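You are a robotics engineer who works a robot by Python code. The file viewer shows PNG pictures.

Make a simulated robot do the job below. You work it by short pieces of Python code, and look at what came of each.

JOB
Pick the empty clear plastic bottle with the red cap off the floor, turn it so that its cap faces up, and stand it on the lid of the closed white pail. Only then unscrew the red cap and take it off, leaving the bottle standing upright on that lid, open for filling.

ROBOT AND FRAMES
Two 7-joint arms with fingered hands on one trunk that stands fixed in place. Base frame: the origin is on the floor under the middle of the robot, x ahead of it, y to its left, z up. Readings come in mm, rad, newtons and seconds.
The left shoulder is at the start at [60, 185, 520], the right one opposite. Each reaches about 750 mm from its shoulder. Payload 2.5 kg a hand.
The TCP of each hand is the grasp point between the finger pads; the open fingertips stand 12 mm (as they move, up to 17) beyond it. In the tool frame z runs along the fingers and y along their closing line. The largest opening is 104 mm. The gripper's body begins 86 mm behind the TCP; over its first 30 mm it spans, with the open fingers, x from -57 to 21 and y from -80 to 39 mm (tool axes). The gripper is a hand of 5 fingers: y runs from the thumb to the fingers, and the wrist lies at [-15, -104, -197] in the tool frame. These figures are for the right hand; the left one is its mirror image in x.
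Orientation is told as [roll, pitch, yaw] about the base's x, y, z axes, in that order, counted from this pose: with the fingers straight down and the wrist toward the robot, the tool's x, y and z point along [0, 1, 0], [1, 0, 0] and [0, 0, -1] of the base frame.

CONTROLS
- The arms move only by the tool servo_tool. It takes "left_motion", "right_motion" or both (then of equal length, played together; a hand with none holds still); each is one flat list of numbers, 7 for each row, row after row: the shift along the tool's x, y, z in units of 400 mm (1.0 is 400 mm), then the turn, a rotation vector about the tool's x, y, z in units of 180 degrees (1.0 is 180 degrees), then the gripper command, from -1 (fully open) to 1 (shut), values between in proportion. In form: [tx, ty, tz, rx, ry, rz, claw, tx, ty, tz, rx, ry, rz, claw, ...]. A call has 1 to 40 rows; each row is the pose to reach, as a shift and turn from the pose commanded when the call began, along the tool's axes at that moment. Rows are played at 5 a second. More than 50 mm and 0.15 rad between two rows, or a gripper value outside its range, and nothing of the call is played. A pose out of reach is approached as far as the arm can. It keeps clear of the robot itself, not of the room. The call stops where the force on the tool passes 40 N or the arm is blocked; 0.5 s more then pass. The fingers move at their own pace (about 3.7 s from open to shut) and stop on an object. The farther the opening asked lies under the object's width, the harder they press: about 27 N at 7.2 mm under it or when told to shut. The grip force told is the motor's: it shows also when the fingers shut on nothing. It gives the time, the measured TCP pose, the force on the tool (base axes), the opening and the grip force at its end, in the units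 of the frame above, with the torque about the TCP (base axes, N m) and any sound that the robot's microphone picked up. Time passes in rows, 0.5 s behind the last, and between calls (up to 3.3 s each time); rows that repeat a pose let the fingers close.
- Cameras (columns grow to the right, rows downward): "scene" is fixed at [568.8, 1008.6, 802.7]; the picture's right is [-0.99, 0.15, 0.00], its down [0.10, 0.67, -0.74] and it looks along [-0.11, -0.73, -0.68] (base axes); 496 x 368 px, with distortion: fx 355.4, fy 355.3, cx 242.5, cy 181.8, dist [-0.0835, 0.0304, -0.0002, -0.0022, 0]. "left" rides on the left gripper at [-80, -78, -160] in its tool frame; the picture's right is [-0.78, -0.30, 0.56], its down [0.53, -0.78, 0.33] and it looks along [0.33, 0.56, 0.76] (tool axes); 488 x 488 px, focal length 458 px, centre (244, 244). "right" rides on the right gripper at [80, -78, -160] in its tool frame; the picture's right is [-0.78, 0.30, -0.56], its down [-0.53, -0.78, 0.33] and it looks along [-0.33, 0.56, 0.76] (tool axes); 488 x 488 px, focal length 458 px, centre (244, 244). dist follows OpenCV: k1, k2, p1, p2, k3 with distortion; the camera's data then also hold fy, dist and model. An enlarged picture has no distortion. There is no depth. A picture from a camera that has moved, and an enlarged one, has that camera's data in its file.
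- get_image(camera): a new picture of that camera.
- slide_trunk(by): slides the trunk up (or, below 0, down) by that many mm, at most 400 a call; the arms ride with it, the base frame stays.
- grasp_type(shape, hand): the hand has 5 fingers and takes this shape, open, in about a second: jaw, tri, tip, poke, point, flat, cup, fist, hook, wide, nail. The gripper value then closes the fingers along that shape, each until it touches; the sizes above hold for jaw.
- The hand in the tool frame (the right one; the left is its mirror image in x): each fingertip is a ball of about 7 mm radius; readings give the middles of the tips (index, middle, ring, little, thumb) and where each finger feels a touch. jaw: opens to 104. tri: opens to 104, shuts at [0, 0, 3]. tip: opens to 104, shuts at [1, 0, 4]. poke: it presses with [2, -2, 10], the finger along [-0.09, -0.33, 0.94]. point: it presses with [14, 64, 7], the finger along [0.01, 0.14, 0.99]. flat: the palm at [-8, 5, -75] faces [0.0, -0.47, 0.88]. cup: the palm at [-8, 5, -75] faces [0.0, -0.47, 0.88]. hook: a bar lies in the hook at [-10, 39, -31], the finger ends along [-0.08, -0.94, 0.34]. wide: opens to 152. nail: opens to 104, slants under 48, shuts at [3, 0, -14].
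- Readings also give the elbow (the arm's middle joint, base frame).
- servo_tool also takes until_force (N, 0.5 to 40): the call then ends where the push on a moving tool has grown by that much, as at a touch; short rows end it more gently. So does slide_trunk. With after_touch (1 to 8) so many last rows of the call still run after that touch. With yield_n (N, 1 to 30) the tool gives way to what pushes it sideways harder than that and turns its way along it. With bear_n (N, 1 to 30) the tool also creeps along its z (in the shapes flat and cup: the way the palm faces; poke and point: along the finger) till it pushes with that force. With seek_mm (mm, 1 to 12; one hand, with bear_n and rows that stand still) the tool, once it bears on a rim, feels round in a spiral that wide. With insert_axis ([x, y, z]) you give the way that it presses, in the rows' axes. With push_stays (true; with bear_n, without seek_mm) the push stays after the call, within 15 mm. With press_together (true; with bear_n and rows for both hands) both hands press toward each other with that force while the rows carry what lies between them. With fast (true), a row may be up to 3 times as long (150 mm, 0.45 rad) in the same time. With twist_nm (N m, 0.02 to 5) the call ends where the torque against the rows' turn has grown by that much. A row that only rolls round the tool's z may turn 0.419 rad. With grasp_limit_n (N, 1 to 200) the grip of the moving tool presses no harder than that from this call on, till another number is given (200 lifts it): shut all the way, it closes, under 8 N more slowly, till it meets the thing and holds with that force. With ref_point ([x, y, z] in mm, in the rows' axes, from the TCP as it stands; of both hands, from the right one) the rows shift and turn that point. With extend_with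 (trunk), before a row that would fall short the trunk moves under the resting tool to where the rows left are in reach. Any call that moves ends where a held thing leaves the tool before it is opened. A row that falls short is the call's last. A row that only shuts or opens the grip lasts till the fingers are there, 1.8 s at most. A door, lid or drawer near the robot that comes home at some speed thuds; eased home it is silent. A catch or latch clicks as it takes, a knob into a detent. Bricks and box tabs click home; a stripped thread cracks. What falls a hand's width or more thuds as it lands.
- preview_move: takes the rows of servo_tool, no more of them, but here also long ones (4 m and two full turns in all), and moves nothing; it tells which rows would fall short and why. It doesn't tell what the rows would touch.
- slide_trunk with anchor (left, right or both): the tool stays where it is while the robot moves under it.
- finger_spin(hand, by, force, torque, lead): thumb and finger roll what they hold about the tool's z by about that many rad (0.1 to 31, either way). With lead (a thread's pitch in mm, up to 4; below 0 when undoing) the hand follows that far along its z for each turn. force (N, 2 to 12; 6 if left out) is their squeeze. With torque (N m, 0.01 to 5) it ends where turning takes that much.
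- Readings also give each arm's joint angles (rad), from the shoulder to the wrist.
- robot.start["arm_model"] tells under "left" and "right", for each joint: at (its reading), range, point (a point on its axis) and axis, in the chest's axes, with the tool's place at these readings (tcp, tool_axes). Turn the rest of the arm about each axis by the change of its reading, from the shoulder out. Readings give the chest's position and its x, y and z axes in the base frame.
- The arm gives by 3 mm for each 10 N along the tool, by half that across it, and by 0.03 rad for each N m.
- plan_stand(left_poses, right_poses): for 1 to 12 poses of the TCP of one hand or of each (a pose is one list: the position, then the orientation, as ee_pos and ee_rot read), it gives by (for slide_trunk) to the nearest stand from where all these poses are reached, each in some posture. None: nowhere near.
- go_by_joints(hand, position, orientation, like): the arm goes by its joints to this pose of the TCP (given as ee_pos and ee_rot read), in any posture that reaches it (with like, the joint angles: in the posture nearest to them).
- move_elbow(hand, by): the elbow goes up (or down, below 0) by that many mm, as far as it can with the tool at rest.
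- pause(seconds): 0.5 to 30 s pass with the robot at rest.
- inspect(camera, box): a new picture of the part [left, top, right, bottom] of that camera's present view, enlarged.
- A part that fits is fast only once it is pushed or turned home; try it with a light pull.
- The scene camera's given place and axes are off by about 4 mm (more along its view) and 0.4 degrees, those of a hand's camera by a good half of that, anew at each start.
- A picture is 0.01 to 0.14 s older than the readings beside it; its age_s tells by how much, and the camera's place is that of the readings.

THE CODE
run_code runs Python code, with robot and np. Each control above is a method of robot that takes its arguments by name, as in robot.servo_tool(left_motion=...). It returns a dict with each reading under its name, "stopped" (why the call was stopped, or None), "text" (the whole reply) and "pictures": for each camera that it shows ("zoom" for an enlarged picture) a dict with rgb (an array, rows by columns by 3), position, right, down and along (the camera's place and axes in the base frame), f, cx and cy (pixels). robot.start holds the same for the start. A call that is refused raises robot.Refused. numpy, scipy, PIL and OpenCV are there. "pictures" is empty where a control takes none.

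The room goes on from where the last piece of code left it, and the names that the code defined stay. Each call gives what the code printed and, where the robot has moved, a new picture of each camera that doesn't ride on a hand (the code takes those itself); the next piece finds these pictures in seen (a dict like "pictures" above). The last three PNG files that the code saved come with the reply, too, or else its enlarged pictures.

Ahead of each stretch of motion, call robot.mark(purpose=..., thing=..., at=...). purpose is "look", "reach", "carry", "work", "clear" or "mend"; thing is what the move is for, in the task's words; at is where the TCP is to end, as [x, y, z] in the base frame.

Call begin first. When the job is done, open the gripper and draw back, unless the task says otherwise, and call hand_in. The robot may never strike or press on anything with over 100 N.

Request:
begin()

```text
The code runs in /workdir/runs/start0.
t: 0.0
left_ee_pos: [258.5, 372.6, 402.9]
left_ee_rot: [0.001, 0.001, 0.0]
left_wrist_force: [0.0, 0.6, -0.1]
left_wrist_torque: [0.0, 0.04, 0.02]
left_grip_width: 103.7
left_grasp_force: 0.0
left_shape: jaw
left_fingertips: [[-6.0, 57.9, 3.3], [10.6, 58.4, 4.0], [27.2, 60.5, -0.8], [42.9, 57.4, -18.7], [-0.1, -59.5, 1.8]]
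left_joint angles: [-0.349, 0.962, 1.29, 2.365, 1.485, -1.937, 0.213]
left_elbow: [20.4, 416.4, 386.5]
right_ee_pos: [524.3, 60.5, 409.8]
right_ee_rot: [-0.003, 0.003, -0.001]
right_wrist_force: [-0.5, 0.2, -0.1]
right_wrist_torque: [-0.02, 0.0, 0.01]
right_grip_width: 104.1
right_grasp_force: 0.1
right_shape: jaw
right_fingertips: [[6.0, 57.6, 3.3], [-11.5, 59.0, 4.7], [-27.9, 59.4, -0.2], [-42.9, 56.7, -18.1], [0.5, -59.0, 2.1]]
right_joint angles: [1.487, 0.021, -1.103, 1.351, 0.749, -1.74, 1.075]
right_elbow: [330.6, -174.7, 504.9]
trunk travel left (down, up): [-75.0, 775.0]
chest position: [1.8, 0.6, 519.9]
chest axes: [[1.0, 0.0, -0.0028], [0.0, 1.0, -0.0021], [0.0028, 0.0021, 1.0]]
at 0 s; pictures: scene
```

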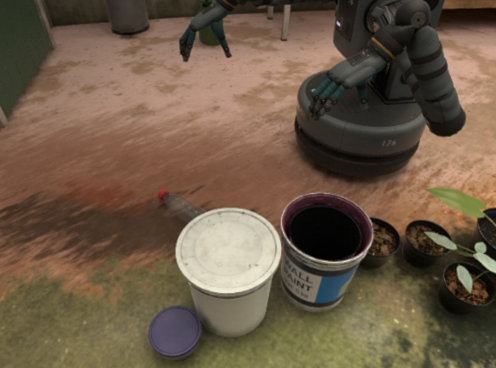

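```python
from PIL import Image
import json
print(robot.start.keys())
print(robot.start['arm_model'])
def save(p,name,scale=1):
    im=Image.fromarray(np.asarray(p['rgb']).astype(np.uint8))
    if scale!=1: im=im.resize((int(im.width*scale),int(im.height*scale)),Image.LANCZOS)
    im.save(name)
s=robot.get_image(camera='scene')['pictures']['scene']
print({k:v for k,v in s.items() if k!='rgb'})
save(s,'s.png',2)
l=robot.get_image(camera='left')['pictures']['left']; save(l,'l.png',1.5)
r=robot.get_image(camera='right')['pictures']['right']; save(r,'r.png',1.5)
print({k:v for k,v in l.items() if k!='rgb'})
print({k:v for k,v in r.items() if k!='rgb'})
```

```text
dict_keys(['stopped', 'text', 't', 'left_ee_pos', 'left_ee_rot', 'left_wrist_force', 'left_wrist_torque', 'left_grip_width', 'left_grasp_force', 'left_shape', 'left_fingertips', 'left_joint angles', 'left_elbow', 'right_ee_pos', 'right_ee_rot', 'right_wrist_force', 'right_wrist_torque', 'right_grip_width', 'right_grasp_force', 'right_shape', 'right_fingertips', 'right_joint angles', 'right_elbow', 'trunk travel left (down, up)', 'chest position', 'chest axes', 'pictures', 'arm_model'])
{'left': {'at': [-0.34907, 0.96115, 1.29032, 2.36457, 1.48545, -1.93819, 0.2131], 'range': [[-1.15192, 2.96706], [-0.40143, 2.56563], [-2.56563, 2.56563], [0.03491, 2.51327], [-2.86234, 2.86234], [-2.00713, 2.00713], [-3.00197, 3.00197]], 'point': [[58.5, 123.7, 0.4], [58.5, 183.9, 0.5], [42.8, 250.4, -43.0], [16.6, 416.5, -131.5], [62.9, 419.5, -61.4], [151.1, 384.7, 83.8], [184.4, 384.9, 40.0]], 'axis': [[0.0, -1.0, -0.0021], [0.9407, 0.0007, -0.3393], [0.1943, -0.821, 0.5369], [0.8269, -0.1573, -0.5398], [-0.5085, 0.2005, -0.8374], [-0.1686, -0.9769, -0.1315], [-0.6054, -0.0026, 0.7959]], 'slides': [False, False, False, False, False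, False, False], 'tcp': [256.4, 370.4, -113.0], 'tool_axes': [[0.0003, 1.0, 0.0035], [1.0, -0.0003, 0.0045], [0.0045, 0.0035, -1.0]]}, 'right': {'at': [1.48737, 0.02059, -1.10287, 1.35036, 0.74927, -1.74044, 1.07425], 'range': [[-1.15192, 2.96706], [-0.40143, 2.56563], [-2.56563, 2.56563], [0.03491, 2.51327], [-2.86234, 2.86234], [-2.00713, 2.00713], [-3.00197, 3.00197]], 'point': [[58.5, -125.9, -0.1], [58.5, -186.1, -0.3], [139.2, -187.8, -6.8], [328.7, -173.8, -13.0], [370.0, -107.5, 17.8], [417.1, 42.6, 90.9], [450.4, 42.7, 47.2]], 'axis': [[0.0, -1.0, -0.0021], [-0.0805, 0.0021, -0.9968], [0.9965, -0.0204, -0.0805], [0.0626, -0.4529, 0.8894], [0.2712, 0.8653, 0.4215], [0.7, -0.4779, 0.5306], [0.6053, 0.0029, -0.796]], 'slides': [False, False, False, False, False, False, False], 'tcp': [522.4, 58.3, -105.8], 'tool_axes': [[-0.0003, 1.0, 0.0034], [1.0, 0.0003, 0.0044], [0.0044, 0.0034, -1.0]]}}
{'position': array([ 568.8, 1008.6,  802.7]), 'right': array([-0.9893,  0.1461,  0.    ]), 'down': array([ 0.0988,  0.6691, -0.7365]), 'along': array([-0.1076, -0.7286, -0.6764]), 'f': 355.4, 'cx': 242.5, 'cy': 181.8, 'fy': 355.3, 'dist': array([-0.0835,  0.0304, -0.0002, -0.0022,  0.    ]), 'model': 'radial', 'age_s': 0.087}
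{'position': array([181.6, 291.3, 562. ]), 'right': array([-0.2966, -0.7769, -0.5554]), 'down': array([-0.7777,  0.534 , -0.3316]), 'along': array([ 0.5542,  0.3336, -0.7626]), 'f': 457.5, 'cx': 244.0, 'cy': 244.0, 'age_s': 0.095}
{'position': array([447.4, 139.8, 570.6]), 'right': array([ 0.2969, -0.7758,  0.5567]), 'down': array([-0.7772, -0.5351, -0.3311]), 'along': array([ 0.5548, -0.3344, -0.7618]), 'f': 457.5, 'cx': 244.0, 'cy': 244.0, 'age_s': 0.103}
at 0 s; pictures: s.png, l.png, r.png
```

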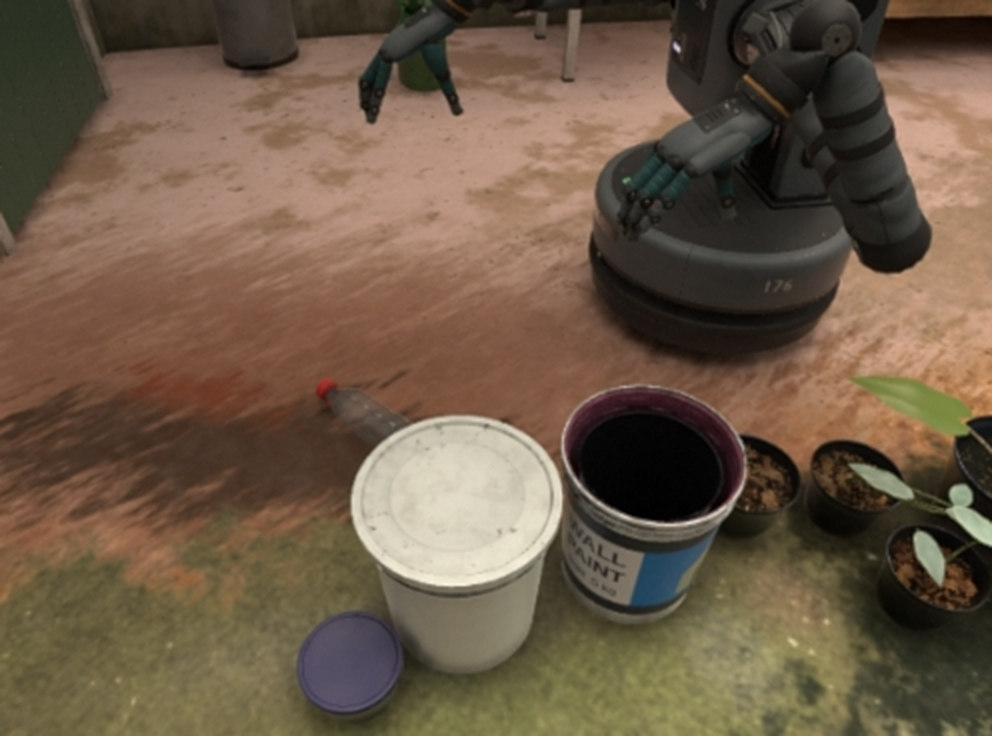

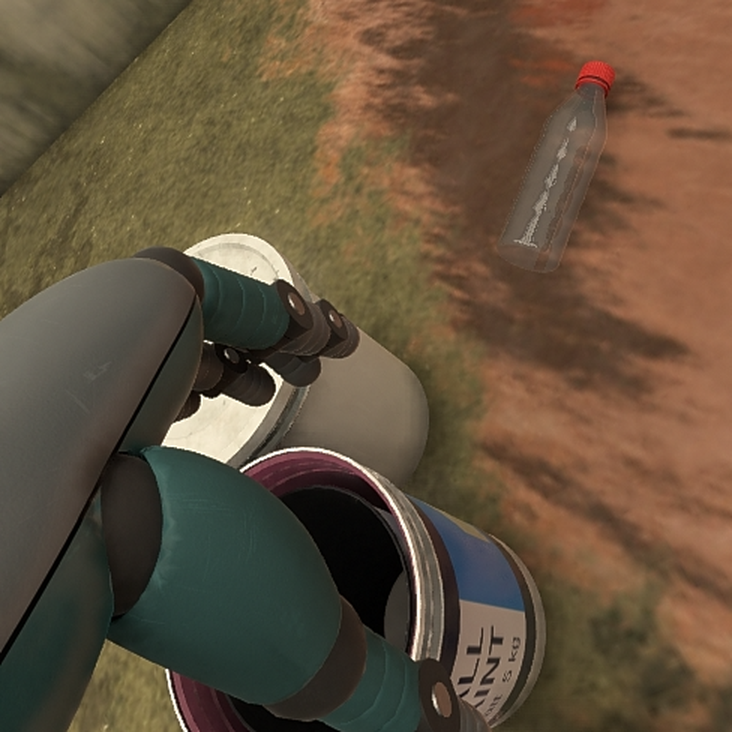

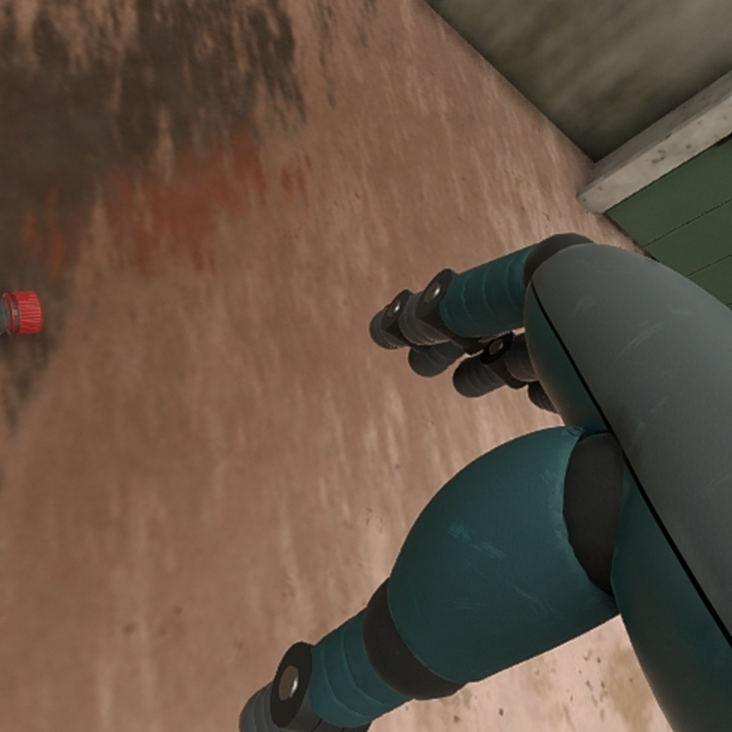

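```python
import cv2
def zoom(cam,box,name=None):
    p=robot.inspect(camera=cam,box=box)['pictures']['zoom']
    if name: save(p,name)
    return p
zl=zoom('left',[290,20,470,200],'zl.png')
zs=zoom('scene',[140,170,300,350],'zs.png')
zr=zoom('right',[0,170,80,250],'zr.png')
for p in (zl,zs,zr): print(p['rgb'].shape,{k:v for k,v in p.items() if k!='rgb'})
```

```text
(488, 488, 3) {'position': array([181.6, 291.3, 562. ]), 'right': array([-0.2966, -0.7769, -0.5554]), 'down': array([-0.7777,  0.534 , -0.3316]), 'along': array([ 0.5542,  0.3336, -0.7626]), 'f': 1240.2, 'cx': -124.7, 'cy': 607.3, 'age_s': 0.095}
(369, 496, 3) {'position': array([ 568.8, 1008.6,  802.7]), 'right': array([-0.9893,  0.1461,  0.    ]), 'down': array([ 0.0988,  0.6691, -0.7365]), 'along': array([-0.1076, -0.7286, -0.6764]), 'f': 712.2, 'cx': 293.7, 'cy': 23.7, 'age_s': 0.087}
(488, 488, 3) {'position': array([447.4, 139.8, 570.6]), 'right': array([ 0.2969, -0.7758,  0.5567]), 'down': array([-0.7772, -0.5351, -0.3311]), 'along': array([ 0.5548, -0.3344, -0.7618]), 'f': 2790.5, 'cx': 1488.4, 'cy': 451.4, 'age_s': 0.103}
at 0 s; pictures: zl.png, zs.png, zr.png
```

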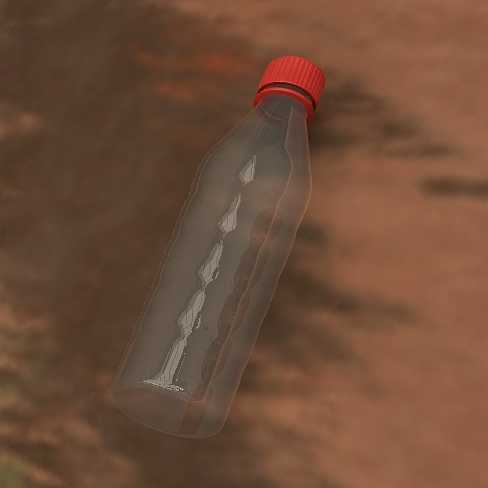

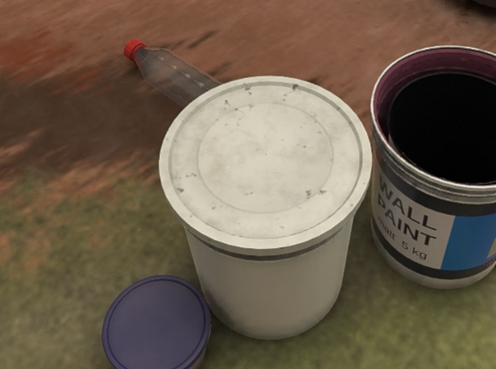

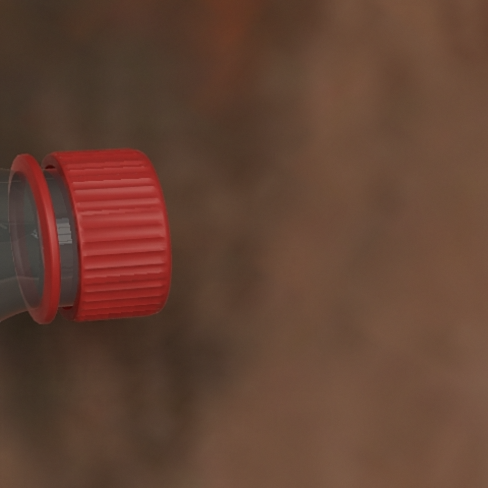

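```python
from scipy.spatial.transform import Rotation as Rot
from scipy.optimize import least_squares
np.set_printoptions(precision=3,suppress=True,linewidth=150)
def ray(p,u,v):
    if 'dist' in p and p.get('dist') is not None:
        K=np.array([[p['f'],0,p['cx']],[0,p.get('fy',p['f']),p['cy']],[0,0,1]])
        x,y=cv2.undistortPoints(np.array([[[u,v]]],float),K,np.array(p['dist']))[0,0]
    else:
        x=(u-p['cx'])/p['f']; y=(v-p['cy'])/p['f']
    d=np.array(p['along'])+x*np.array(p['right'])+y*np.array(p['down'])
    return np.array(p['position'],float),d/np.linalg.norm(d)
def proj(p,P):
    P=np.atleast_2d(P)-np.array(p['position'])
    z=P@p['along']; x=P@p['right']/z; y=P@p['down']/z
    if 'dist' in p and p.get('dist') is not None:
        k1,k2,p1,p2,k3=p['dist']; r2=x*x+y*y; c=1+k1*r2+k2*r2**2+k3*r2**3
        x,y=x*c+2*p1*x*y+p2*(r2+2*x*x), y*c+p1*(r2+2*y*y)+2*p2*x*y
    return np.stack([p['cx']+p['f']*x,p['cy']+p.get('fy',p['f'])*y],-1)
def tri(rays):
    A=np.zeros((3,3));b=np.zeros(3)
    for o,d in rays:
        M=np.eye(3)-np.outer(d,d);A+=M;b+=M@o
    P=np.linalg.solve(A,b)
    return P,[np.linalg.norm(np.cross(P-o,d)) for o,d in rays]
def onz(r,z):
    o,d=r; return o+d*(z-o[2])/d[2]
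rs=[ray(zl,292,78),ray(zs,132,48),ray(zr,112,236)]
print(tri(rs)); print(tri([rs[0],rs[2]]))
for z in (25,30,35): print(z,[onz(x,z) for x in rs], onz(ray(zl,166,410),z))
zs2=zoom('scene',[150,178,220,230],'zs2.png')
zs3=zoom('scene',[165,198,295,306],'zs3.png')
zl2=zoom('left',[90,140,300,350],'zl2.png')
```

```text
(array([702.01 , 188.492,  25.086]), [np.float64(1.7257463325896034), np.float64(0.7727922091295369), np.float64(1.7108037851713849)])
(array([697.999, 188.429,  30.942]), [np.float64(0.9400516978875337), np.float64(0.9400516978874055)])
25 [array([704.483, 188.022,  25.   ]), array([702.256, 189.425,  25.   ]), array([700.193, 188.143,  25.   ])] [570.527 333.839  25.   ]
30 [array([699.614, 188.984,  30.   ]), array([701.398, 194.692,  30.   ]), array([697.876, 187.699,  30.   ])] [566.906 333.443  30.   ]
35 [array([694.746, 189.945,  35.   ]), array([700.54 , 199.959,  35.   ]), array([695.559, 187.256,  35.   ])] [563.284 333.047  35.   ]
at 0 s; pictures: zs2.png, zs3.png, zl2.png
```

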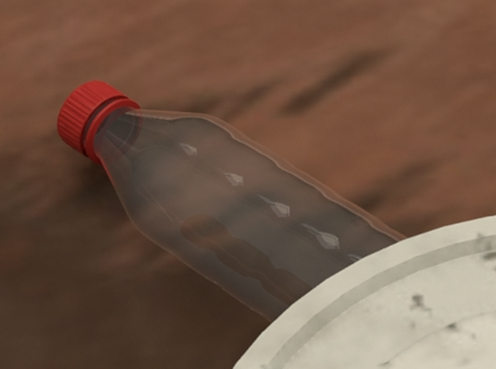

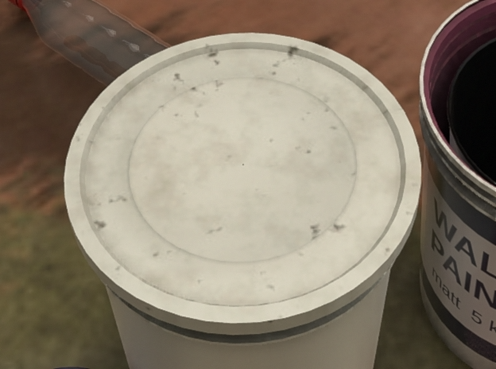

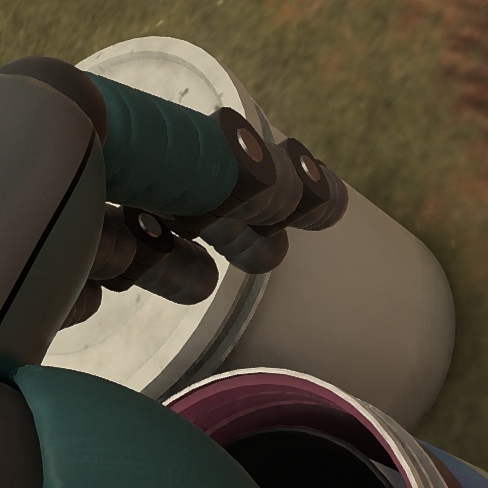

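```python
def circ(c,R,n=720):
    a=np.linspace(0,2*np.pi,n); return np.c_[c[0]+R*np.cos(a),c[1]+R*np.sin(a),np.full(n,c[2])]
def fitcirc(obs,x0):
    def res(x):
        out=[]
        for p,pts in obs:
            for u,v in pts:
                P=onz(ray(p,u,v),x[2]); out.append(np.hypot(P[0]-x[0],P[1]-x[1])-x[3])
        return out
    r=least_squares(res,x0); return r.x,r.fun
lid,f=fitcirc([(zs3,[(65,180),(243,33),(420,185),(243,322),(100,97),(380,88),(125,286),(362,286)]),(zl2,[(80,65),(150,37),(200,47),(232,82),(200,348),(243,285)])],[520,560,250,100])
print(lid,f)
zs4=zoom('scene',[265,185,395,320],'zs4.png')
def draw(p,curves,name,scale=2):
    im=cv2.resize(np.ascontiguousarray(p['rgb']).astype(np.uint8),None,fx=scale,fy=scale,interpolation=cv2.INTER_CUBIC)
    for c in curves:
        for u,v in proj(p,c):
            if abs(u)<5000 and abs(v)<5000: cv2.circle(im,(int((u+.5)*scale),int((v+.5)*scale)),1,(0,255,0),-1)
    Image.fromarray(im).save(name)
draw(zl2,[circ(lid[:3],lid[3],120),circ([lid[0],lid[1],0],85,120)],'a.png')
draw(zs,[circ(lid[:3],lid[3],120),circ([lid[0],lid[1],0],85,120)],'b.png')
```

```text
[531.099 570.383 222.276 106.023] [ 1.081  0.96  -1.559 -1.42   0.501 -3.475 -1.473  0.002  4.572  0.74  -2.599 -6.002  3.087  5.587]
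at 0 s; pictures: zs4.png, a.png, b.png
```

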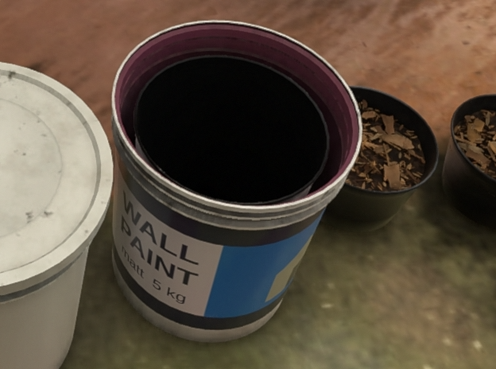

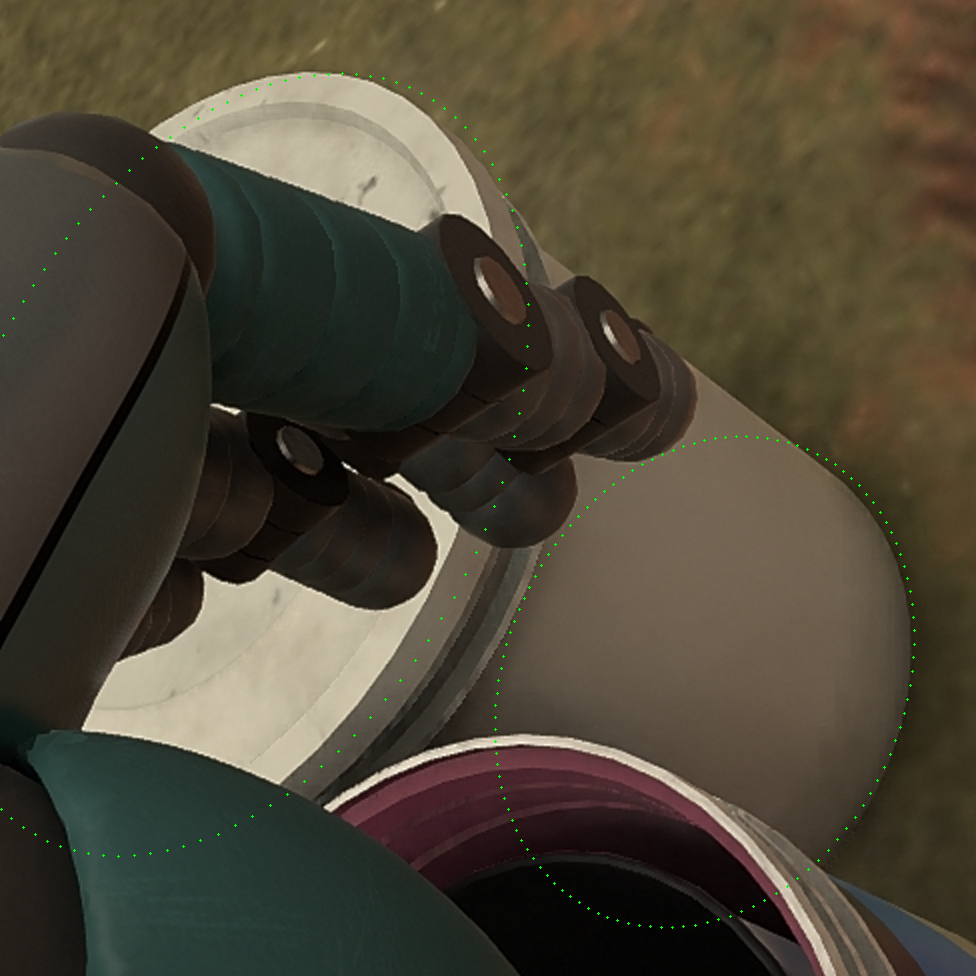

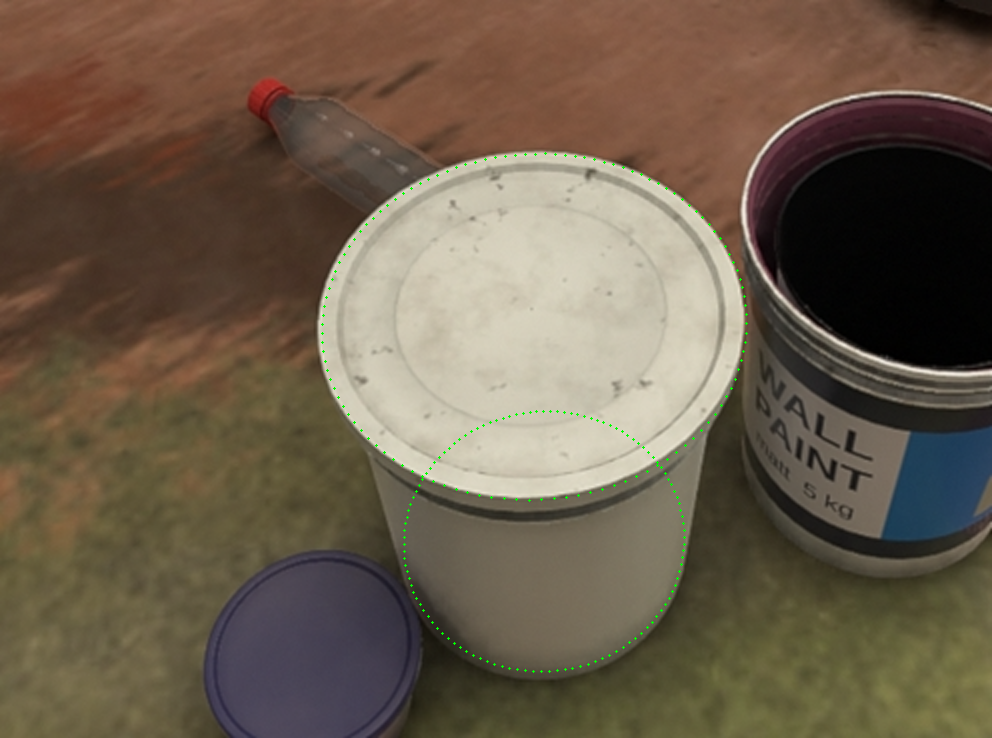

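```python
h=lambda L:[(u/2-.5,v/2-.5) for u,v in L]
lid,f=fitcirc([(zs3,[(64,185),(243,32),(420,185),(243,323)]),(zl2,h([(152,130),(230,88),(320,71),(400,95),(450,140),(490,220),(458,530),(420,610),(360,690),(280,780)]))],[520,560,250,100])
print(lid,f)
can,f=fitcirc([(zs4,[(112,100),(215,20),(362,130),(260,210)]),(zl2,h([(330,810),(430,752),(530,736),(650,762),(750,840),(830,965)]))],[320,520,250,100])
print(can,f)
# spots on the lid
print(tri([ray(zs3,100,224),ray(zl2,183,93)]), tri([ray(zs3,177,77),ray(zl2,183,93)]))
draw(zl2,[circ(lid[:3],lid[3],120),circ(can[:3],can[3],120)],'a.png')
draw(zs3,[circ(lid[:3],lid[3],120),circ(lid[:3]-[0,0,5],66,120)],'b.png')
Image.fromarray(zl['rgb']).resize((976,976),Image.BICUBIC).save('c.png')
```

```text
[532.02  573.313 227.531 105.48 ] [ 0.632  0.468 -1.1   -0.286  0.502  0.032 -0.186 -0.788 -0.76  -0.152  0.457  0.765 -0.746  1.162]
[317.015 547.891 225.653  96.964] [ 2.763  1.909 -0.815  0.696 -1.251 -0.616 -0.939 -0.543 -0.798 -0.405]
(array([631.746, 545.363, 156.044]), [np.float64(10.142601678271488), np.float64(10.14260167827134)]) (array([565.944, 499.5  , 225.334]), [np.float64(0.6782925993219284), np.float64(0.6782925993218301)])
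at 0 s; pictures: a.png, b.png, c.png
```

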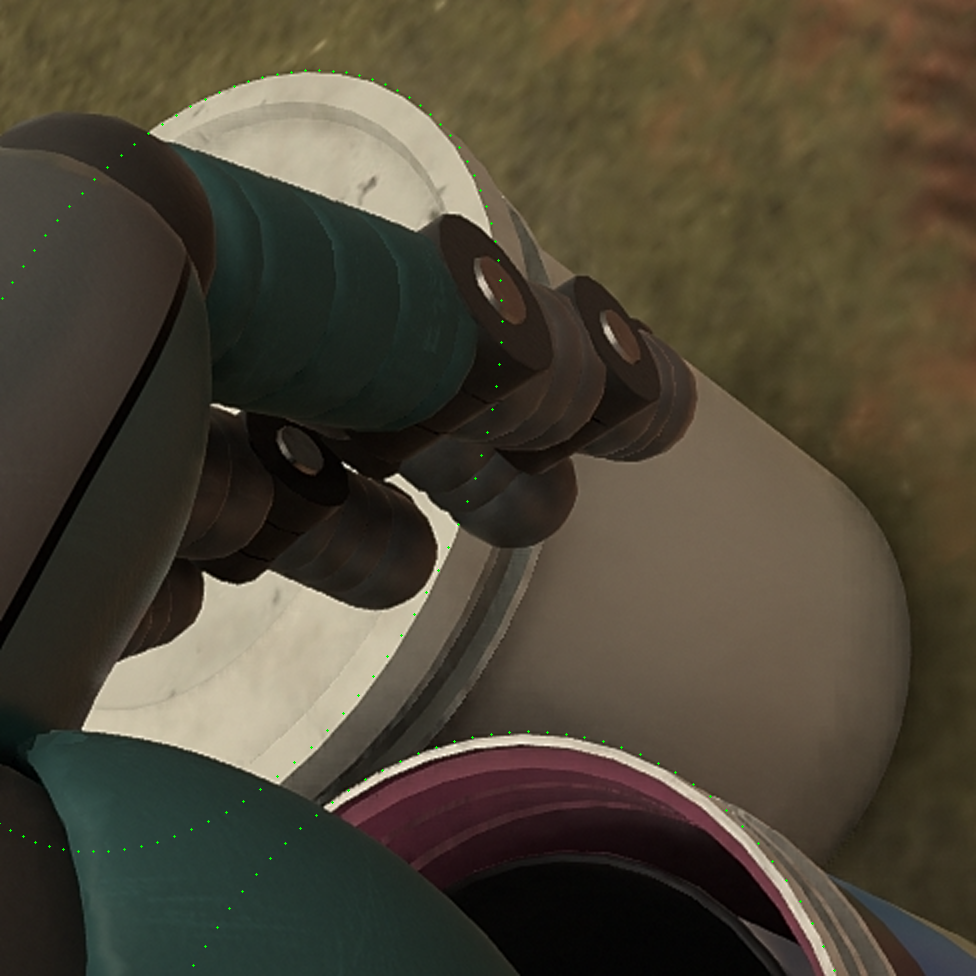

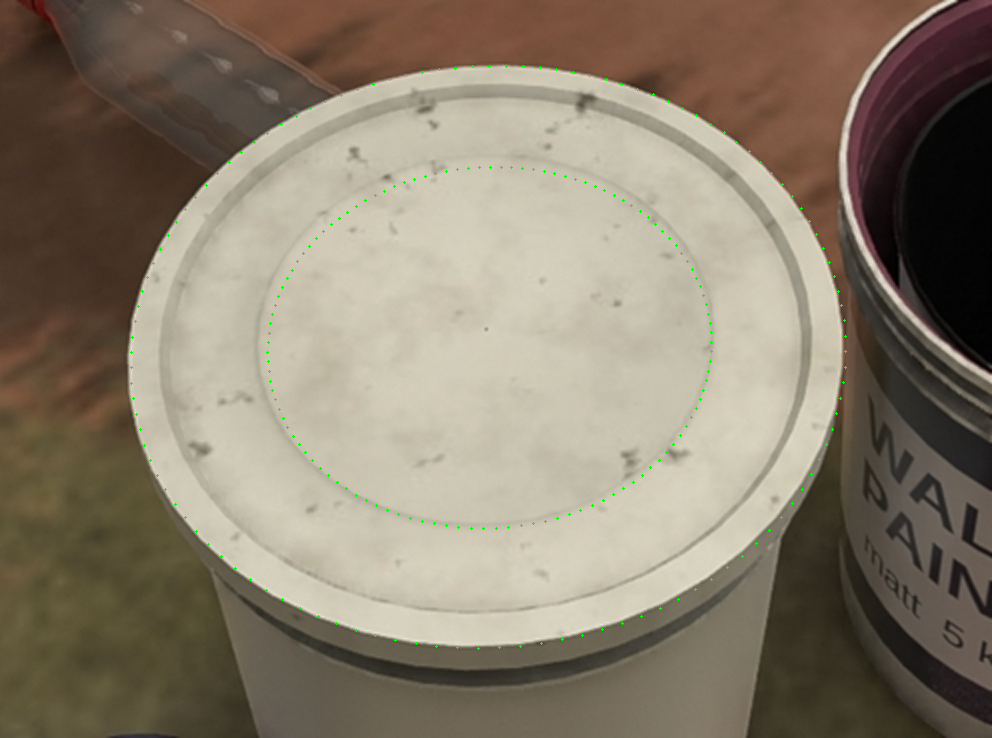

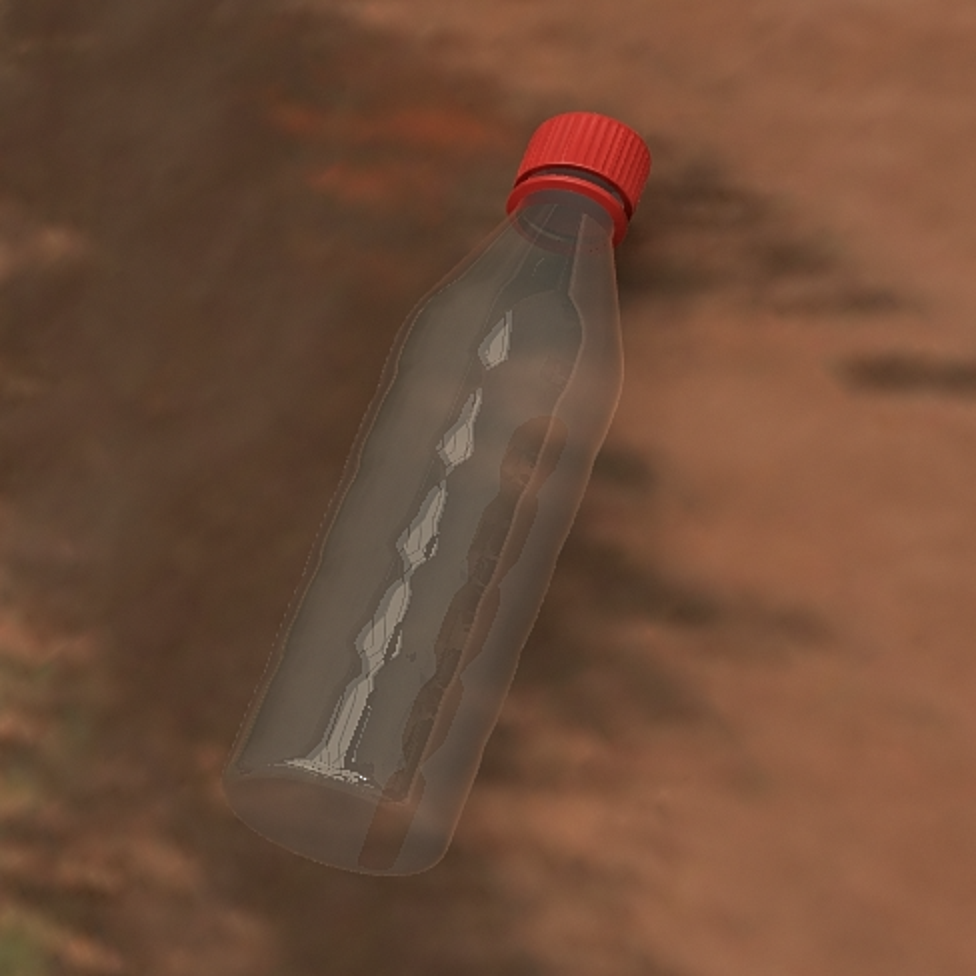

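```python
# bottle silhouette fit
Lp=h([(225,785),(262,690),(300,597),(345,472),(400,335)]); Rp=h([(447,855),(487,740),(530,630),(580,505),(618,400)])
def res(x):
    b=np.array([x[0],333,x[2]]); a=np.array([np.cos(x[1]),np.sin(x[1]),0]); out=[]
    for u,v in Lp+Rp:
        o,d=ray(zl,u,v); n=np.cross(d,a); n/=np.linalg.norm(n); out.append(abs((o-b)@n)-x[2])
    return out
f=least_squares(res,[567,-0.83,29]); print(f.x,np.degrees(f.x[1]),f.fun)
for nm,(u,v) in dict(base=(335,822),shoulder=(510,365),ring=(568,218),capmid=(584,165)).items(): print(nm,onz(ray(zl,u/2-.5,v/2-.5),f.x[2]))
R0=np.array([[0,1,0],[1,0,0],[0,0,-1]],float).T
def e2R(e): return Rot.from_euler('xyz',e).as_matrix()@R0
def R2e(R): return Rot.from_matrix(R@R0.T).as_euler('xyz')
def Rz(d): return Rot.from_euler('z',d,degrees=True).as_matrix()
def Rax(a,d): return Rot.from_rotvec(np.array(a,float)/np.linalg.norm(a)*np.radians(d)).as_matrix()
def pose(P,R): return [float(v) for v in list(P)+list(R2e(R))]
def side(phi,hand='left'):
    z=np.array([np.cos(np.radians(phi)),np.sin(np.radians(phi)),0]); x=np.array([0,0,-1. if hand=='left' else 1.]); return np.c_[x,np.cross(z,x),z]
for P in ([532,573,320],[498,518,320],[450,445,320]):
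    print(P,robot.plan_stand(right_poses=[pose(P,side(86,'right'))])['text'])
for tilt in (0,10,20):
    Rg=Rz(42.5)@R0@Rax([1,0,0],-tilt)
    print(tilt,Rg[:,2],robot.plan_stand(left_poses=[pose([624,271,28],Rg)])['text'])
for yaw in (-20,0,20,40,60,80,100):
    print(yaw,robot.plan_stand(left_poses=[pose([512,556,420],Rz(yaw)@R0)])['text'])
for nm,(u,v) in dict(leaftip=(428,190),leafb=(485,213),leaf2=(426,233),pot1=(378,238),pot2=(427,238),pot3=(466,285)).items():
    print(nm,[onz(ray(s,u,v),z) for z in (70,150,250)])
```

```text
[567.515  -0.832  29.222] -47.66319669699901 [-0.084 -0.055 -0.454  0.473  0.119  0.196 -0.577 -0.211  0.478  0.113]
base [566.852 333.215  29.222]
shoulder [656.789 234.641  29.222]
ring [686.379 201.493  29.222]
capmid [698.255 190.283  29.222]
[532, 573, 320] by: None
[498, 518, 320] by: None
[450, 445, 320] by: None
0 [ 0.  0. -1.] by: None
10 [ 0.128  0.117 -0.985] by: None
20 [ 0.252  0.231 -0.94 ] by: None
-20 by: None
0 by: None
20 by: 100.0
40 by: 100.0
60 by: 100.0
80 by: 100.0
100 by: None
leaftip [array([-101.611,  338.549,   70.   ]), array([-28.412, 411.709, 150.   ]), array([ 63.087, 503.158, 250.   ])]
leafb [array([-220.765,  453.289,   70.   ]), array([-134.556,  513.921,  150.   ]), array([-26.795, 589.71 , 250.   ])]
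leaf2 [array([ -7.355, 493.364,  70.   ]), array([ 55.553, 549.62 , 150.   ]), array([134.187, 619.94 , 250.   ])]
pot1 [array([130.667, 488.243,  70.   ]), array([178.505, 545.059, 150.   ]), array([238.302, 616.078, 250.   ])]
pot2 [array([ -1.201, 509.661,  70.   ]), array([ 61.034, 564.138, 150.   ]), array([138.829, 632.234, 250.   ])]
pot3 [array([-22.797, 657.49 ,  70.   ]), array([ 41.797, 695.826, 150.   ]), array([122.539, 743.746, 250.   ])]
at 0 s; pictures: scene
```

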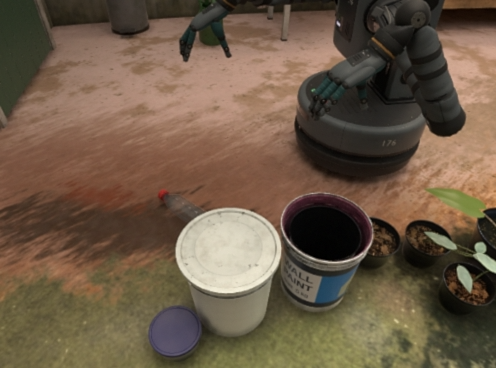

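```python
AM=robot.start['arm_model']
def fk(hand,q,chest_z=519.9):
    m=AM[hand]; T=np.eye(4); pts=[]
    for i in range(7):
        ax=np.array(m['axis'][i]); ax/=np.linalg.norm(ax); p=np.array(m['point'][i])
        pts.append(T[:3,:3]@p+T[:3,3])
        R=Rot.from_rotvec(ax*(q[i]-m['at'][i])).as_matrix(); Ti=np.eye(4); Ti[:3,:3]=R; Ti[:3,3]=p-R@p; T=T@Ti
    C=np.array(robot.start['chest axes']).T; c=np.array([1.8,0.6,chest_z])
    P=C@(T[:3,:3]@np.array(m['tcp'])+T[:3,3])+c; R=C@T[:3,:3]@np.array(m['tool_axes']).T
    return P,R,[C@p+c for p in pts]
def ik(hand,P,R,q0,cz,w=0.3):
    rg=np.array(AM[hand]['range']); q0=np.clip(q0,rg[:,0]+1e-3,rg[:,1]-1e-3)
    def res(q):
        p,r,_=fk(hand,q,cz); return np.r_[p-P,200*Rot.from_matrix(r@R.T).as_rotvec(),w*(q-q0)]
    f=least_squares(res,q0,bounds=(rg[:,0],rg[:,1])); return f.x,np.linalg.norm(f.fun[:6])
last=robot.start
def cur(hand='left'): return np.array(last[hand+'_ee_pos'],float),e2R(last[hand+'_ee_rot'])
def rows(poses,hand='left',base=None):
    P0,Rc=base if base is not None else cur(hand); out=[]
    for P,R,g in poses:
        out+=list(Rc.T@(np.array(P)-P0)/400)+list(Rot.from_matrix(Rc.T@R).as_rotvec()/np.pi)+[g]
    return [float(v) for v in out]
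B0=np.array([567.3,333.2,29.2]); ax=np.array([np.cos(-0.832),np.sin(-0.832),0])
print(fk('left',last['left_joint angles'])[0])
for d in (70,85):
  for tilt in (0,10,20,25):
    Rg=Rz(42.3)@R0@Rax([1,0,0],-tilt); P=B0+ax*d
    q,e=ik('left',P,Rg,np.array([0.9,0.3,0.5,0.6,1.0,-0.5,0.2]),445)
    W=P+Rg@[15,-104,-197]
    print(d,tilt,q,round(e,1),np.linalg.norm(W-[60,185,445]).round())
    print('   ',robot.preview_move(left_motion=rows([(P,Rg,-1)]))['text'])
    print('   +75',robot.preview_move(left_motion=rows([(P+[0,0,75],Rg,-1)]))['text'])
```

```text
[258.185 370.726 405.633]
70 0 [ 0.879  0.141 -0.247  0.538 -0.237 -0.96   0.949] 0.0 517.0
    left hand would fall short: row 1 (row 1: the arm is stretched; short by 25.0 mm and 0.035 rad; the last pose is in reach with the trunk moved by -50.0 mm; with extend_with the robot looks for a place from which the rows are in reach)
left fingertips at the last pose, as now bent (base frame): [[661.0, 315.0, 28.0], [651.0, 328.0, 27.0], [640.0, 341.0, 31.0], [628.0, 350.0, 50.0], [571.0, 241.0, 29.0]]
   +75 every row is in reach
left fingertips at the last pose, as now bent (base frame): [[661.0, 315.0, 103.0], [651.0, 328.0, 102.0], [640.0, 341.0, 106.0], [628.0, 350.0, 125.0], [571.0, 241.0, 104.0]]
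70 10 [ 0.72   0.109 -0.203  0.745 -0.488 -0.937  1.073] 0.0 504.0
    left hand would fall short: row 1 (row 1: the arm is stretched; short by 17.0 mm and 0.017 rad; the last pose is in reach with the trunk moved by -50.0 mm; with extend_with the robot looks for a place from which the rows are in reach)
left fingertips at the last pose, as now bent (base frame): [[661.0, 315.0, 38.0], [651.0, 328.0, 37.0], [639.0, 341.0, 41.0], [625.0, 348.0, 59.0], [572.0, 241.0, 19.0]]
   +75 every row is in reach
left fingertips at the last pose, as now bent (base frame): [[661.0, 315.0, 113.0], [650.0, 328.0, 112.0], [639.0, 341.0, 116.0], [624.0, 348.0, 134.0], [572.0, 241.0, 94.0]]
70 20 [ 0.63   0.101 -0.268  0.808 -0.715 -0.893  1.29 ] 0.0 499.0
    left hand would fall short: row 1 (row 1: the arm is stretched; short by 15.0 mm and 0.017 rad; the last pose is in reach with the trunk moved by -50.0 mm; with extend_with the robot looks for a place from which the rows are in reach)
left fingertips at the last pose, as now bent (base frame): [[660.0, 313.0, 48.0], [649.0, 327.0, 47.0], [637.0, 339.0, 51.0], [620.0, 344.0, 68.0], [574.0, 243.0, 9.0]]
   +75 every row is in reach
left fingertips at the last pose, as now bent (base frame): [[659.0, 313.0, 123.0], [649.0, 327.0, 122.0], [637.0, 339.0, 126.0], [620.0, 344.0, 143.0], [574.0, 243.0, 84.0]]
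70 25 [ 0.61   0.116 -0.356  0.8   -0.809 -0.893  1.443] 0.0 500.0
    left hand would fall short: row 1 (row 1: the arm is stretched; short by 17.0 mm and 0.035 rad; the last pose is in reach with the trunk moved by -50.0 mm; with extend_with the robot looks for a place from which the rows are in reach)
left fingertips at the last pose, as now bent (base frame): [[658.0, 312.0, 53.0], [648.0, 325.0, 52.0], [636.0, 338.0, 56.0], [618.0, 341.0, 72.0], [576.0, 245.0, 4.0]]
   +75 every row is in reach
left fingertips at the last pose, as now bent (base frame): [[658.0, 312.0, 128.0], [648.0, 326.0, 127.0], [636.0, 338.0, 131.0], [618.0, 341.0, 147.0], [575.0, 245.0, 79.0]]
85 0 [ 1.008  0.103 -0.373  0.293 -0.184 -0.86   1.029] 0.0 526.0
    left hand would fall short: row 1 (row 1: the arm is stretched; short by 33.0 mm and 0.052 rad; no clear posture reaches the last pose from here; with extend_with the robot looks for a place from which the rows are in reach)
left fingertips at the last pose, as now bent (base frame): [[671.0, 304.0, 28.0], [661.0, 317.0, 27.0], [650.0, 330.0, 31.0], [638.0, 339.0, 50.0], [581.0, 229.0, 29.0]]
   +75 every row is in reach
left fingertips at the last pose, as now bent (base frame): [[671.0, 304.0, 103.0], [661.0, 317.0, 102.0], [650.0, 330.0, 106.0], [638.0, 339.0, 125.0], [581.0, 229.0, 104.0]]
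85 10 [ 0.795  0.096 -0.284  0.619 -0.473 -0.912  1.148] 0.0 513.0
    left hand would fall short: row 1 (row 1: the arm is stretched; short by 23.0 mm and 0.035 rad; the last pose is in reach with the trunk moved by -50.0 mm; with extend_with the robot looks for a place from which the rows are in reach)
left fingertips at the last pose, as now bent (base frame): [[671.0, 303.0, 38.0], [661.0, 317.0, 37.0], [649.0, 330.0, 41.0], [635.0, 336.0, 59.0], [582.0, 230.0, 19.0]]
   +75 every row is in reach
left fingertips at the last pose, as now bent (base frame): [[671.0, 304.0, 113.0], [661.0, 317.0, 112.0], [649.0, 330.0, 116.0], [635.0, 337.0, 134.0], [582.0, 230.0, 94.0]]
85 20 [ 0.703  0.092 -0.357  0.695 -0.696 -0.892  1.369] 0.0 508.0
    left hand would fall short: row 1 (row 1: the arm is stretched; short by 21.0 mm and 0.035 rad; the last pose is in reach with the trunk moved by -50.0 mm; with extend_with the robot looks for a place from which the rows are in reach)
left fingertips at the last pose, as now bent (base frame): [[670.0, 302.0, 48.0], [659.0, 315.0, 47.0], [647.0, 328.0, 51.0], [630.0, 333.0, 68.0], [584.0, 232.0, 9.0]]
   +75 every row is in reach
left fingertips at the last pose, as now bent (base frame): [[670.0, 302.0, 123.0], [659.0, 316.0, 122.0], [647.0, 328.0, 126.0], [630.0, 333.0, 143.0], [584.0, 232.0, 84.0]]
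85 25 [ 0.684  0.101 -0.447  0.685 -0.786 -0.897  1.52 ] 0.0 509.0
    left hand would fall short: row 1 (row 1: the arm is stretched; short by 23.0 mm and 0.035 rad; the last pose is in reach with the trunk moved by -50.0 mm; with extend_with the robot looks for a place from which the rows are in reach)
left fingertips at the last pose, as now bent (base frame): [[668.0, 301.0, 53.0], [658.0, 314.0, 52.0], [646.0, 326.0, 56.0], [628.0, 330.0, 72.0], [586.0, 234.0, 4.0]]
   +75 every row is in reach
left fingertips at the last pose, as now bent (base frame): [[668.0, 301.0, 128.0], [658.0, 314.0, 127.0], [646.0, 326.0, 131.0], [628.0, 330.0, 147.0], [586.0, 234.0, 79.0]]
at 0 s; pictures: scene
```

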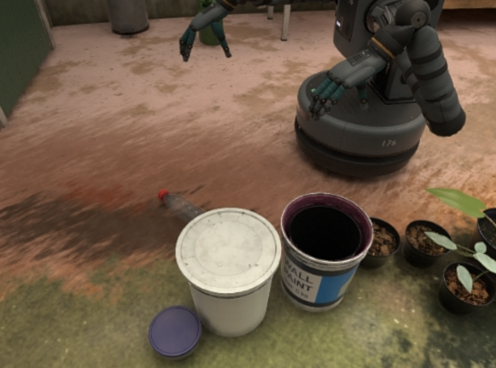

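```python
from math import comb
def G(w): return 1-2*w/104.
def bez(pts,t):
    n=len(pts)-1; return sum(comb(n,i)*t**i*(1-t)**(n-i)*np.array(p,float) for i,p in enumerate(pts))
def slerp(Ra,Rb,t): return Ra@Rot.from_rotvec(t*Rot.from_matrix(Ra.T@Rb).as_rotvec()).as_matrix()
def ss(t,a=0,b=1):
    t=np.clip((t-a)/(b-a),0,1); return t*t*(3-2*t)
def timed(fn,vmax=42,wmax=0.13,ramp=2.5):
    T=np.linspace(0,1,401); S=[fn(t) for t in T]
    c=np.r_[0,np.cumsum([max(np.linalg.norm(b[0]-a[0])/vmax,np.linalg.norm(Rot.from_matrix(a[1].T@b[1]).as_rotvec())/wmax,1e-9) for a,b in zip(S,S[1:])])]
    n=max(1,int(np.ceil(c[-1])))
    while True:
        v=np.array([min(1,(i+.7)/ramp,(n-i-.3)/ramp) for i in range(n)])
        if v.sum()>=c[-1]: break
        n+=1
    u=np.cumsum(v)/v.sum()*c[-1]
    return [fn(float(np.interp(x,c,T))) for x in u]
def show(r,hand='left'):
    global last; last=r
    print('\n'.join(x for x in r['text'].split('\n') if not x.startswith('right' if hand=='left' else 'left') and not x.startswith('chest axes')))
Rg=Rz(42.3)@R0@Rax([1,0,0],-8); Pg=B0+ax*80; Pg[2]=28
P0,Ra=cur(); Ppre=Pg+[0,0,72]
path=timed(lambda t:(bez([P0,Ppre+[-40,10,170],Ppre],t),slerp(Ra,Rg,ss(t,0,.9)),-1+(G(86)+1)*ss(t)))
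print(len(path),Pg)
m=rows(path); pv=robot.preview_move(left_motion=m)['text']; print(pv)
if pv.startswith('every row'):
    robot.mark(purpose='reach',thing='clear plastic bottle',at=[float(v) for v in Pg])
    show(robot.servo_tool(left_motion=m)); cmd=(Ppre,Rg)
    l=robot.get_image(camera='left')['pictures']['left']
    def ring(c,a,R,n=60):
        a=np.array(a,float); u=np.cross(a,[0.3,0.1,1]); u/=np.linalg.norm(u); v=np.cross(a,u); t=np.linspace(0,2*np.pi,n)[:,None]
        return c+R*(np.cos(t)*u+np.sin(t)*v)
    draw(l,[ring(B0+ax*d,ax,R) for d,R in ((0,29),(80,29),(133,29),(186,18),(204,18))],'a.png')
```

```text
14 [621.172 274.058  28.   ]
left hand would fall short: row 10, 11, 12, 13, 14 (row 10: joint 1, 2 at its end (1 is at the shoulder); short by 25.0 mm and 0.052 rad; another posture of the arm reaches the last pose; with extend_with the robot looks for a place from which the rows are in reach)
left fingertips at the last pose, as now bent (base frame): [[668.0, 307.0, 107.0], [657.0, 321.0, 106.0], [646.0, 334.0, 110.0], [632.0, 341.0, 128.0], [578.0, 234.0, 91.0]]
at 0 s; pictures: scene
```

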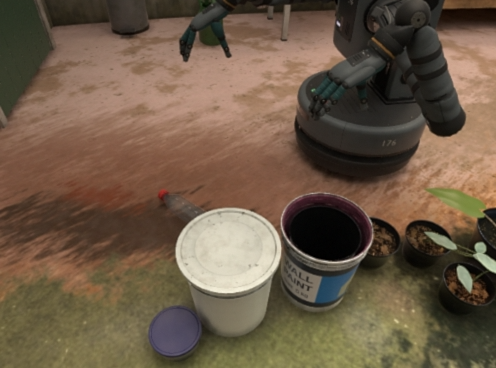

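```python
for nm,pts in dict(straight=[P0,Ppre],fwd=[P0,np.array([520,330,400.]),Ppre+[0,0,120],Ppre],fwd2=[P0,np.array([560,300,330.]),Ppre]).items():
    for rr in ((0,.9),(0,.5),(.3,1)):
        path=timed(lambda t:(bez(pts,t),slerp(Ra,Rg,ss(t,*rr)),-1))
        print(nm,rr,len(path),robot.preview_move(left_motion=rows(path))['text'].split('\n')[0][:150])
q0=np.array(last['left_joint angles'])
for q3 in (-0.5,0,0.5,1.0,1.5):
    q,e=ik('left',Ppre,Rg,np.array([0.8,0.2,q3,0.6,q3-0.3,-0.9,1.0]),520)
    print(q,round(e,1),'elbow',fk('left',q)[2][3])
    tr=np.array([fk('left',q0+(q-q0)*t)[0] for t in np.linspace(0,1,7)]); print(tr.round().tolist())
    q2,e=ik('left',np.array([515,560,304.]),side(15),q,445); print('   place',q2,round(e,1),fk('left',q2,445)[2][3])
    q3_,e=ik('left',np.array([515,560,420.]),Rz(40)@R0,q2,620); print('   cap',q3_,round(e,1),fk('left',q3_,620)[2][3])
```

```text
straight (0, 0.9) 14 every row is in reach
straight (0, 0.5) 15 every row is in reach
straight (0.3, 1) 14 every row is in reach
fwd (0, 0.9) 15 left hand would fall short: row 11, 12, 13, 14, 15 (row 11: joint 1, 2 at its end (1 is at the shoulder); short by 40.0 mm and 0.087 rad; another post
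fwd (0, 0.5) 16 left hand would fall short: row 11, 12, 13, 14, 15, 16 (row 11: joint 1, 2 at its end (1 is at the shoulder); short by 21.0 mm and 0.0 rad; another po
fwd (0.3, 1) 16 left hand would fall short: row 12, 13, 14, 15, 16 (row 12: joint 1, 2 at its end (1 is at the shoulder); short by 36.0 mm and 0.122 rad; another post
fwd2 (0, 0.9) 15 left hand would fall short: row 11, 12, 13, 14, 15 (row 11: joint 1, 2 at its end (1 is at the shoulder); short by 38.0 mm and 0.07 rad; another postu
fwd2 (0, 0.5) 15 left hand would fall short: row 11, 12, 13, 14, 15 (row 11: joint 1, 2 at its end (1 is at the shoulder); short by 42.0 mm and 0.0 rad; another postur
fwd2 (0.3, 1) 15 left hand would fall short: row 11, 12, 13, 14, 15 (row 11: joint 1, 2 at its end (1 is at the shoulder); short by 24.0 mm and 0.087 rad; another post
[ 0.801  0.095 -0.233  0.603 -0.458 -0.904  1.097] 0.0 elbow [267.227 205.507 346.56 ]
[[258.0, 371.0, 406.0], [328.0, 426.0, 367.0], [391.0, 460.0, 284.0], [449.0, 446.0, 186.0], [503.0, 396.0, 111.0], [559.0, 335.0, 81.0], [621.0, 274.0, 100.0]]
   place [ 0.486  0.07   0.834  1.576 -0.31  -0.372  1.55 ] 0.0 [197.419 218.152 213.97 ]
   cap [ 0.981  0.63   0.373  0.949  0.015 -1.408 -0.018] 0.0 [248.33  349.543 516.529]
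[ 0.797  0.076 -0.17   0.603 -0.507 -0.895  1.074] 0.0 elbow [266.919 201.728 345.778]
[[258.0, 371.0, 406.0], [327.0, 430.0, 368.0], [388.0, 467.0, 285.0], [445.0, 456.0, 186.0], [500.0, 406.0, 110.0], [557.0, 341.0, 80.0], [621.0, 274.0, 100.0]]
   place [ 0.49   0.066  0.84   1.576 -0.301 -0.37   1.534] 0.0 [198.39  217.194 214.412]
   cap [ 0.982  0.629  0.377  0.949  0.011 -1.408 -0.02 ] 0.0 [248.63  349.201 516.529]
[ 0.795  0.058 -0.109  0.603 -0.554 -0.885  1.052] 0.0 elbow [266.734 198.016 345.232]
[[258.0, 371.0, 406.0], [326.0, 434.0, 370.0], [386.0, 475.0, 286.0], [441.0, 465.0, 186.0], [496.0, 415.0, 109.0], [555.0, 347.0, 79.0], [621.0, 274.0, 100.0]]
   place [ 0.494  0.063  0.845  1.576 -0.293 -0.369  1.519] 0.0 [199.292 216.312 214.83 ]
   cap [ 0.983  0.627  0.38   0.949  0.008 -1.408 -0.022] 0.0 [248.907 348.885 516.531]
[ 0.793  0.04  -0.049  0.603 -0.6   -0.875  1.032] 0.0 elbow [266.661 194.375 344.902]
[[258.0, 371.0, 406.0], [326.0, 437.0, 371.0], [383.0, 482.0, 287.0], [437.0, 474.0, 185.0], [492.0, 423.0, 108.0], [553.0, 353.0, 79.0], [621.0, 274.0, 100.0]]
   place [ 0.498  0.059  0.85   1.576 -0.285 -0.367  1.505] 0.0 [200.132 215.495 215.228]
   cap [ 0.983  0.625  0.383  0.949  0.005 -1.408 -0.024] 0.0 [249.165 348.591 516.534]
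[ 0.793  0.023  0.009  0.603 -0.645 -0.864  1.012] 0.0 elbow [266.693 190.811 344.774]
[[258.0, 371.0, 406.0], [325.0, 440.0, 372.0], [380.0, 488.0, 288.0], [433.0, 483.0, 185.0], [489.0, 432.0, 107.0], [551.0, 358.0, 78.0], [621.0, 274.0, 100.0]]
   place [ 0.501  0.056  0.855  1.576 -0.277 -0.366  1.492] 0.0 [200.915 214.738 215.606]
   cap [ 0.984  0.624  0.386  0.949  0.002 -1.408 -0.026] 0.0 [249.405 348.317 516.538]
at 0 s; pictures: scene
```

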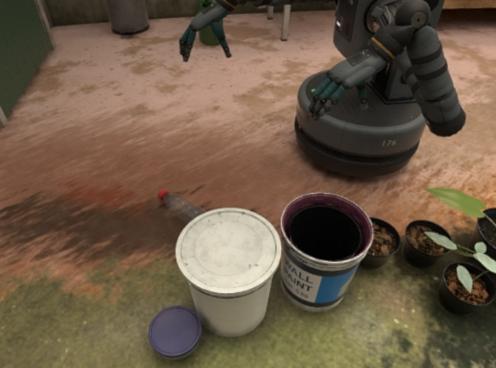

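```python
path=timed(lambda t:(bez([P0,(P0+Ppre)/2+[-15,-15,-25],Ppre],t),slerp(Ra,Rg,ss(t,0,.9)),-1+(G(86)+1)*ss(t)))
m=rows(path); pv=robot.preview_move(left_motion=m)['text']; print(len(path),pv)
def ring(c,a,R,n=60):
    a=np.array(a,float); u=np.cross(a,[0.3,0.1,1]); u/=np.linalg.norm(u); v=np.cross(a,u); t=np.linspace(0,2*np.pi,n)[:,None]
    return c+R*(np.cos(t)*u+np.sin(t)*v)
if pv.startswith('every row'):
    robot.mark(purpose='reach',thing='clear plastic bottle',at=[float(v) for v in Pg])
    show(robot.servo_tool(left_motion=m)); cmd=(Ppre,Rg)
    l=robot.get_image(camera='left')['pictures']['left']
    draw(l,[ring(B0+ax*d,ax,R) for d,R in ((0,29),(80,29),(133,29),(186,18),(204,18))],'a.png')
```

```text
14 left hand would fall short: row 10, 11, 12, 13, 14 (row 10: joint 1, 2 at its end (1 is at the shoulder); short by 40.0 mm and 0.07 rad; another posture of the arm reaches the last pose; with extend_with the robot looks for a place from which the rows are in reach)
left fingertips at the last pose, as now bent (base frame): [[668.0, 307.0, 107.0], [657.0, 321.0, 106.0], [646.0, 334.0, 110.0], [632.0, 341.0, 128.0], [578.0, 234.0, 91.0]]
at 0 s; pictures: scene
```

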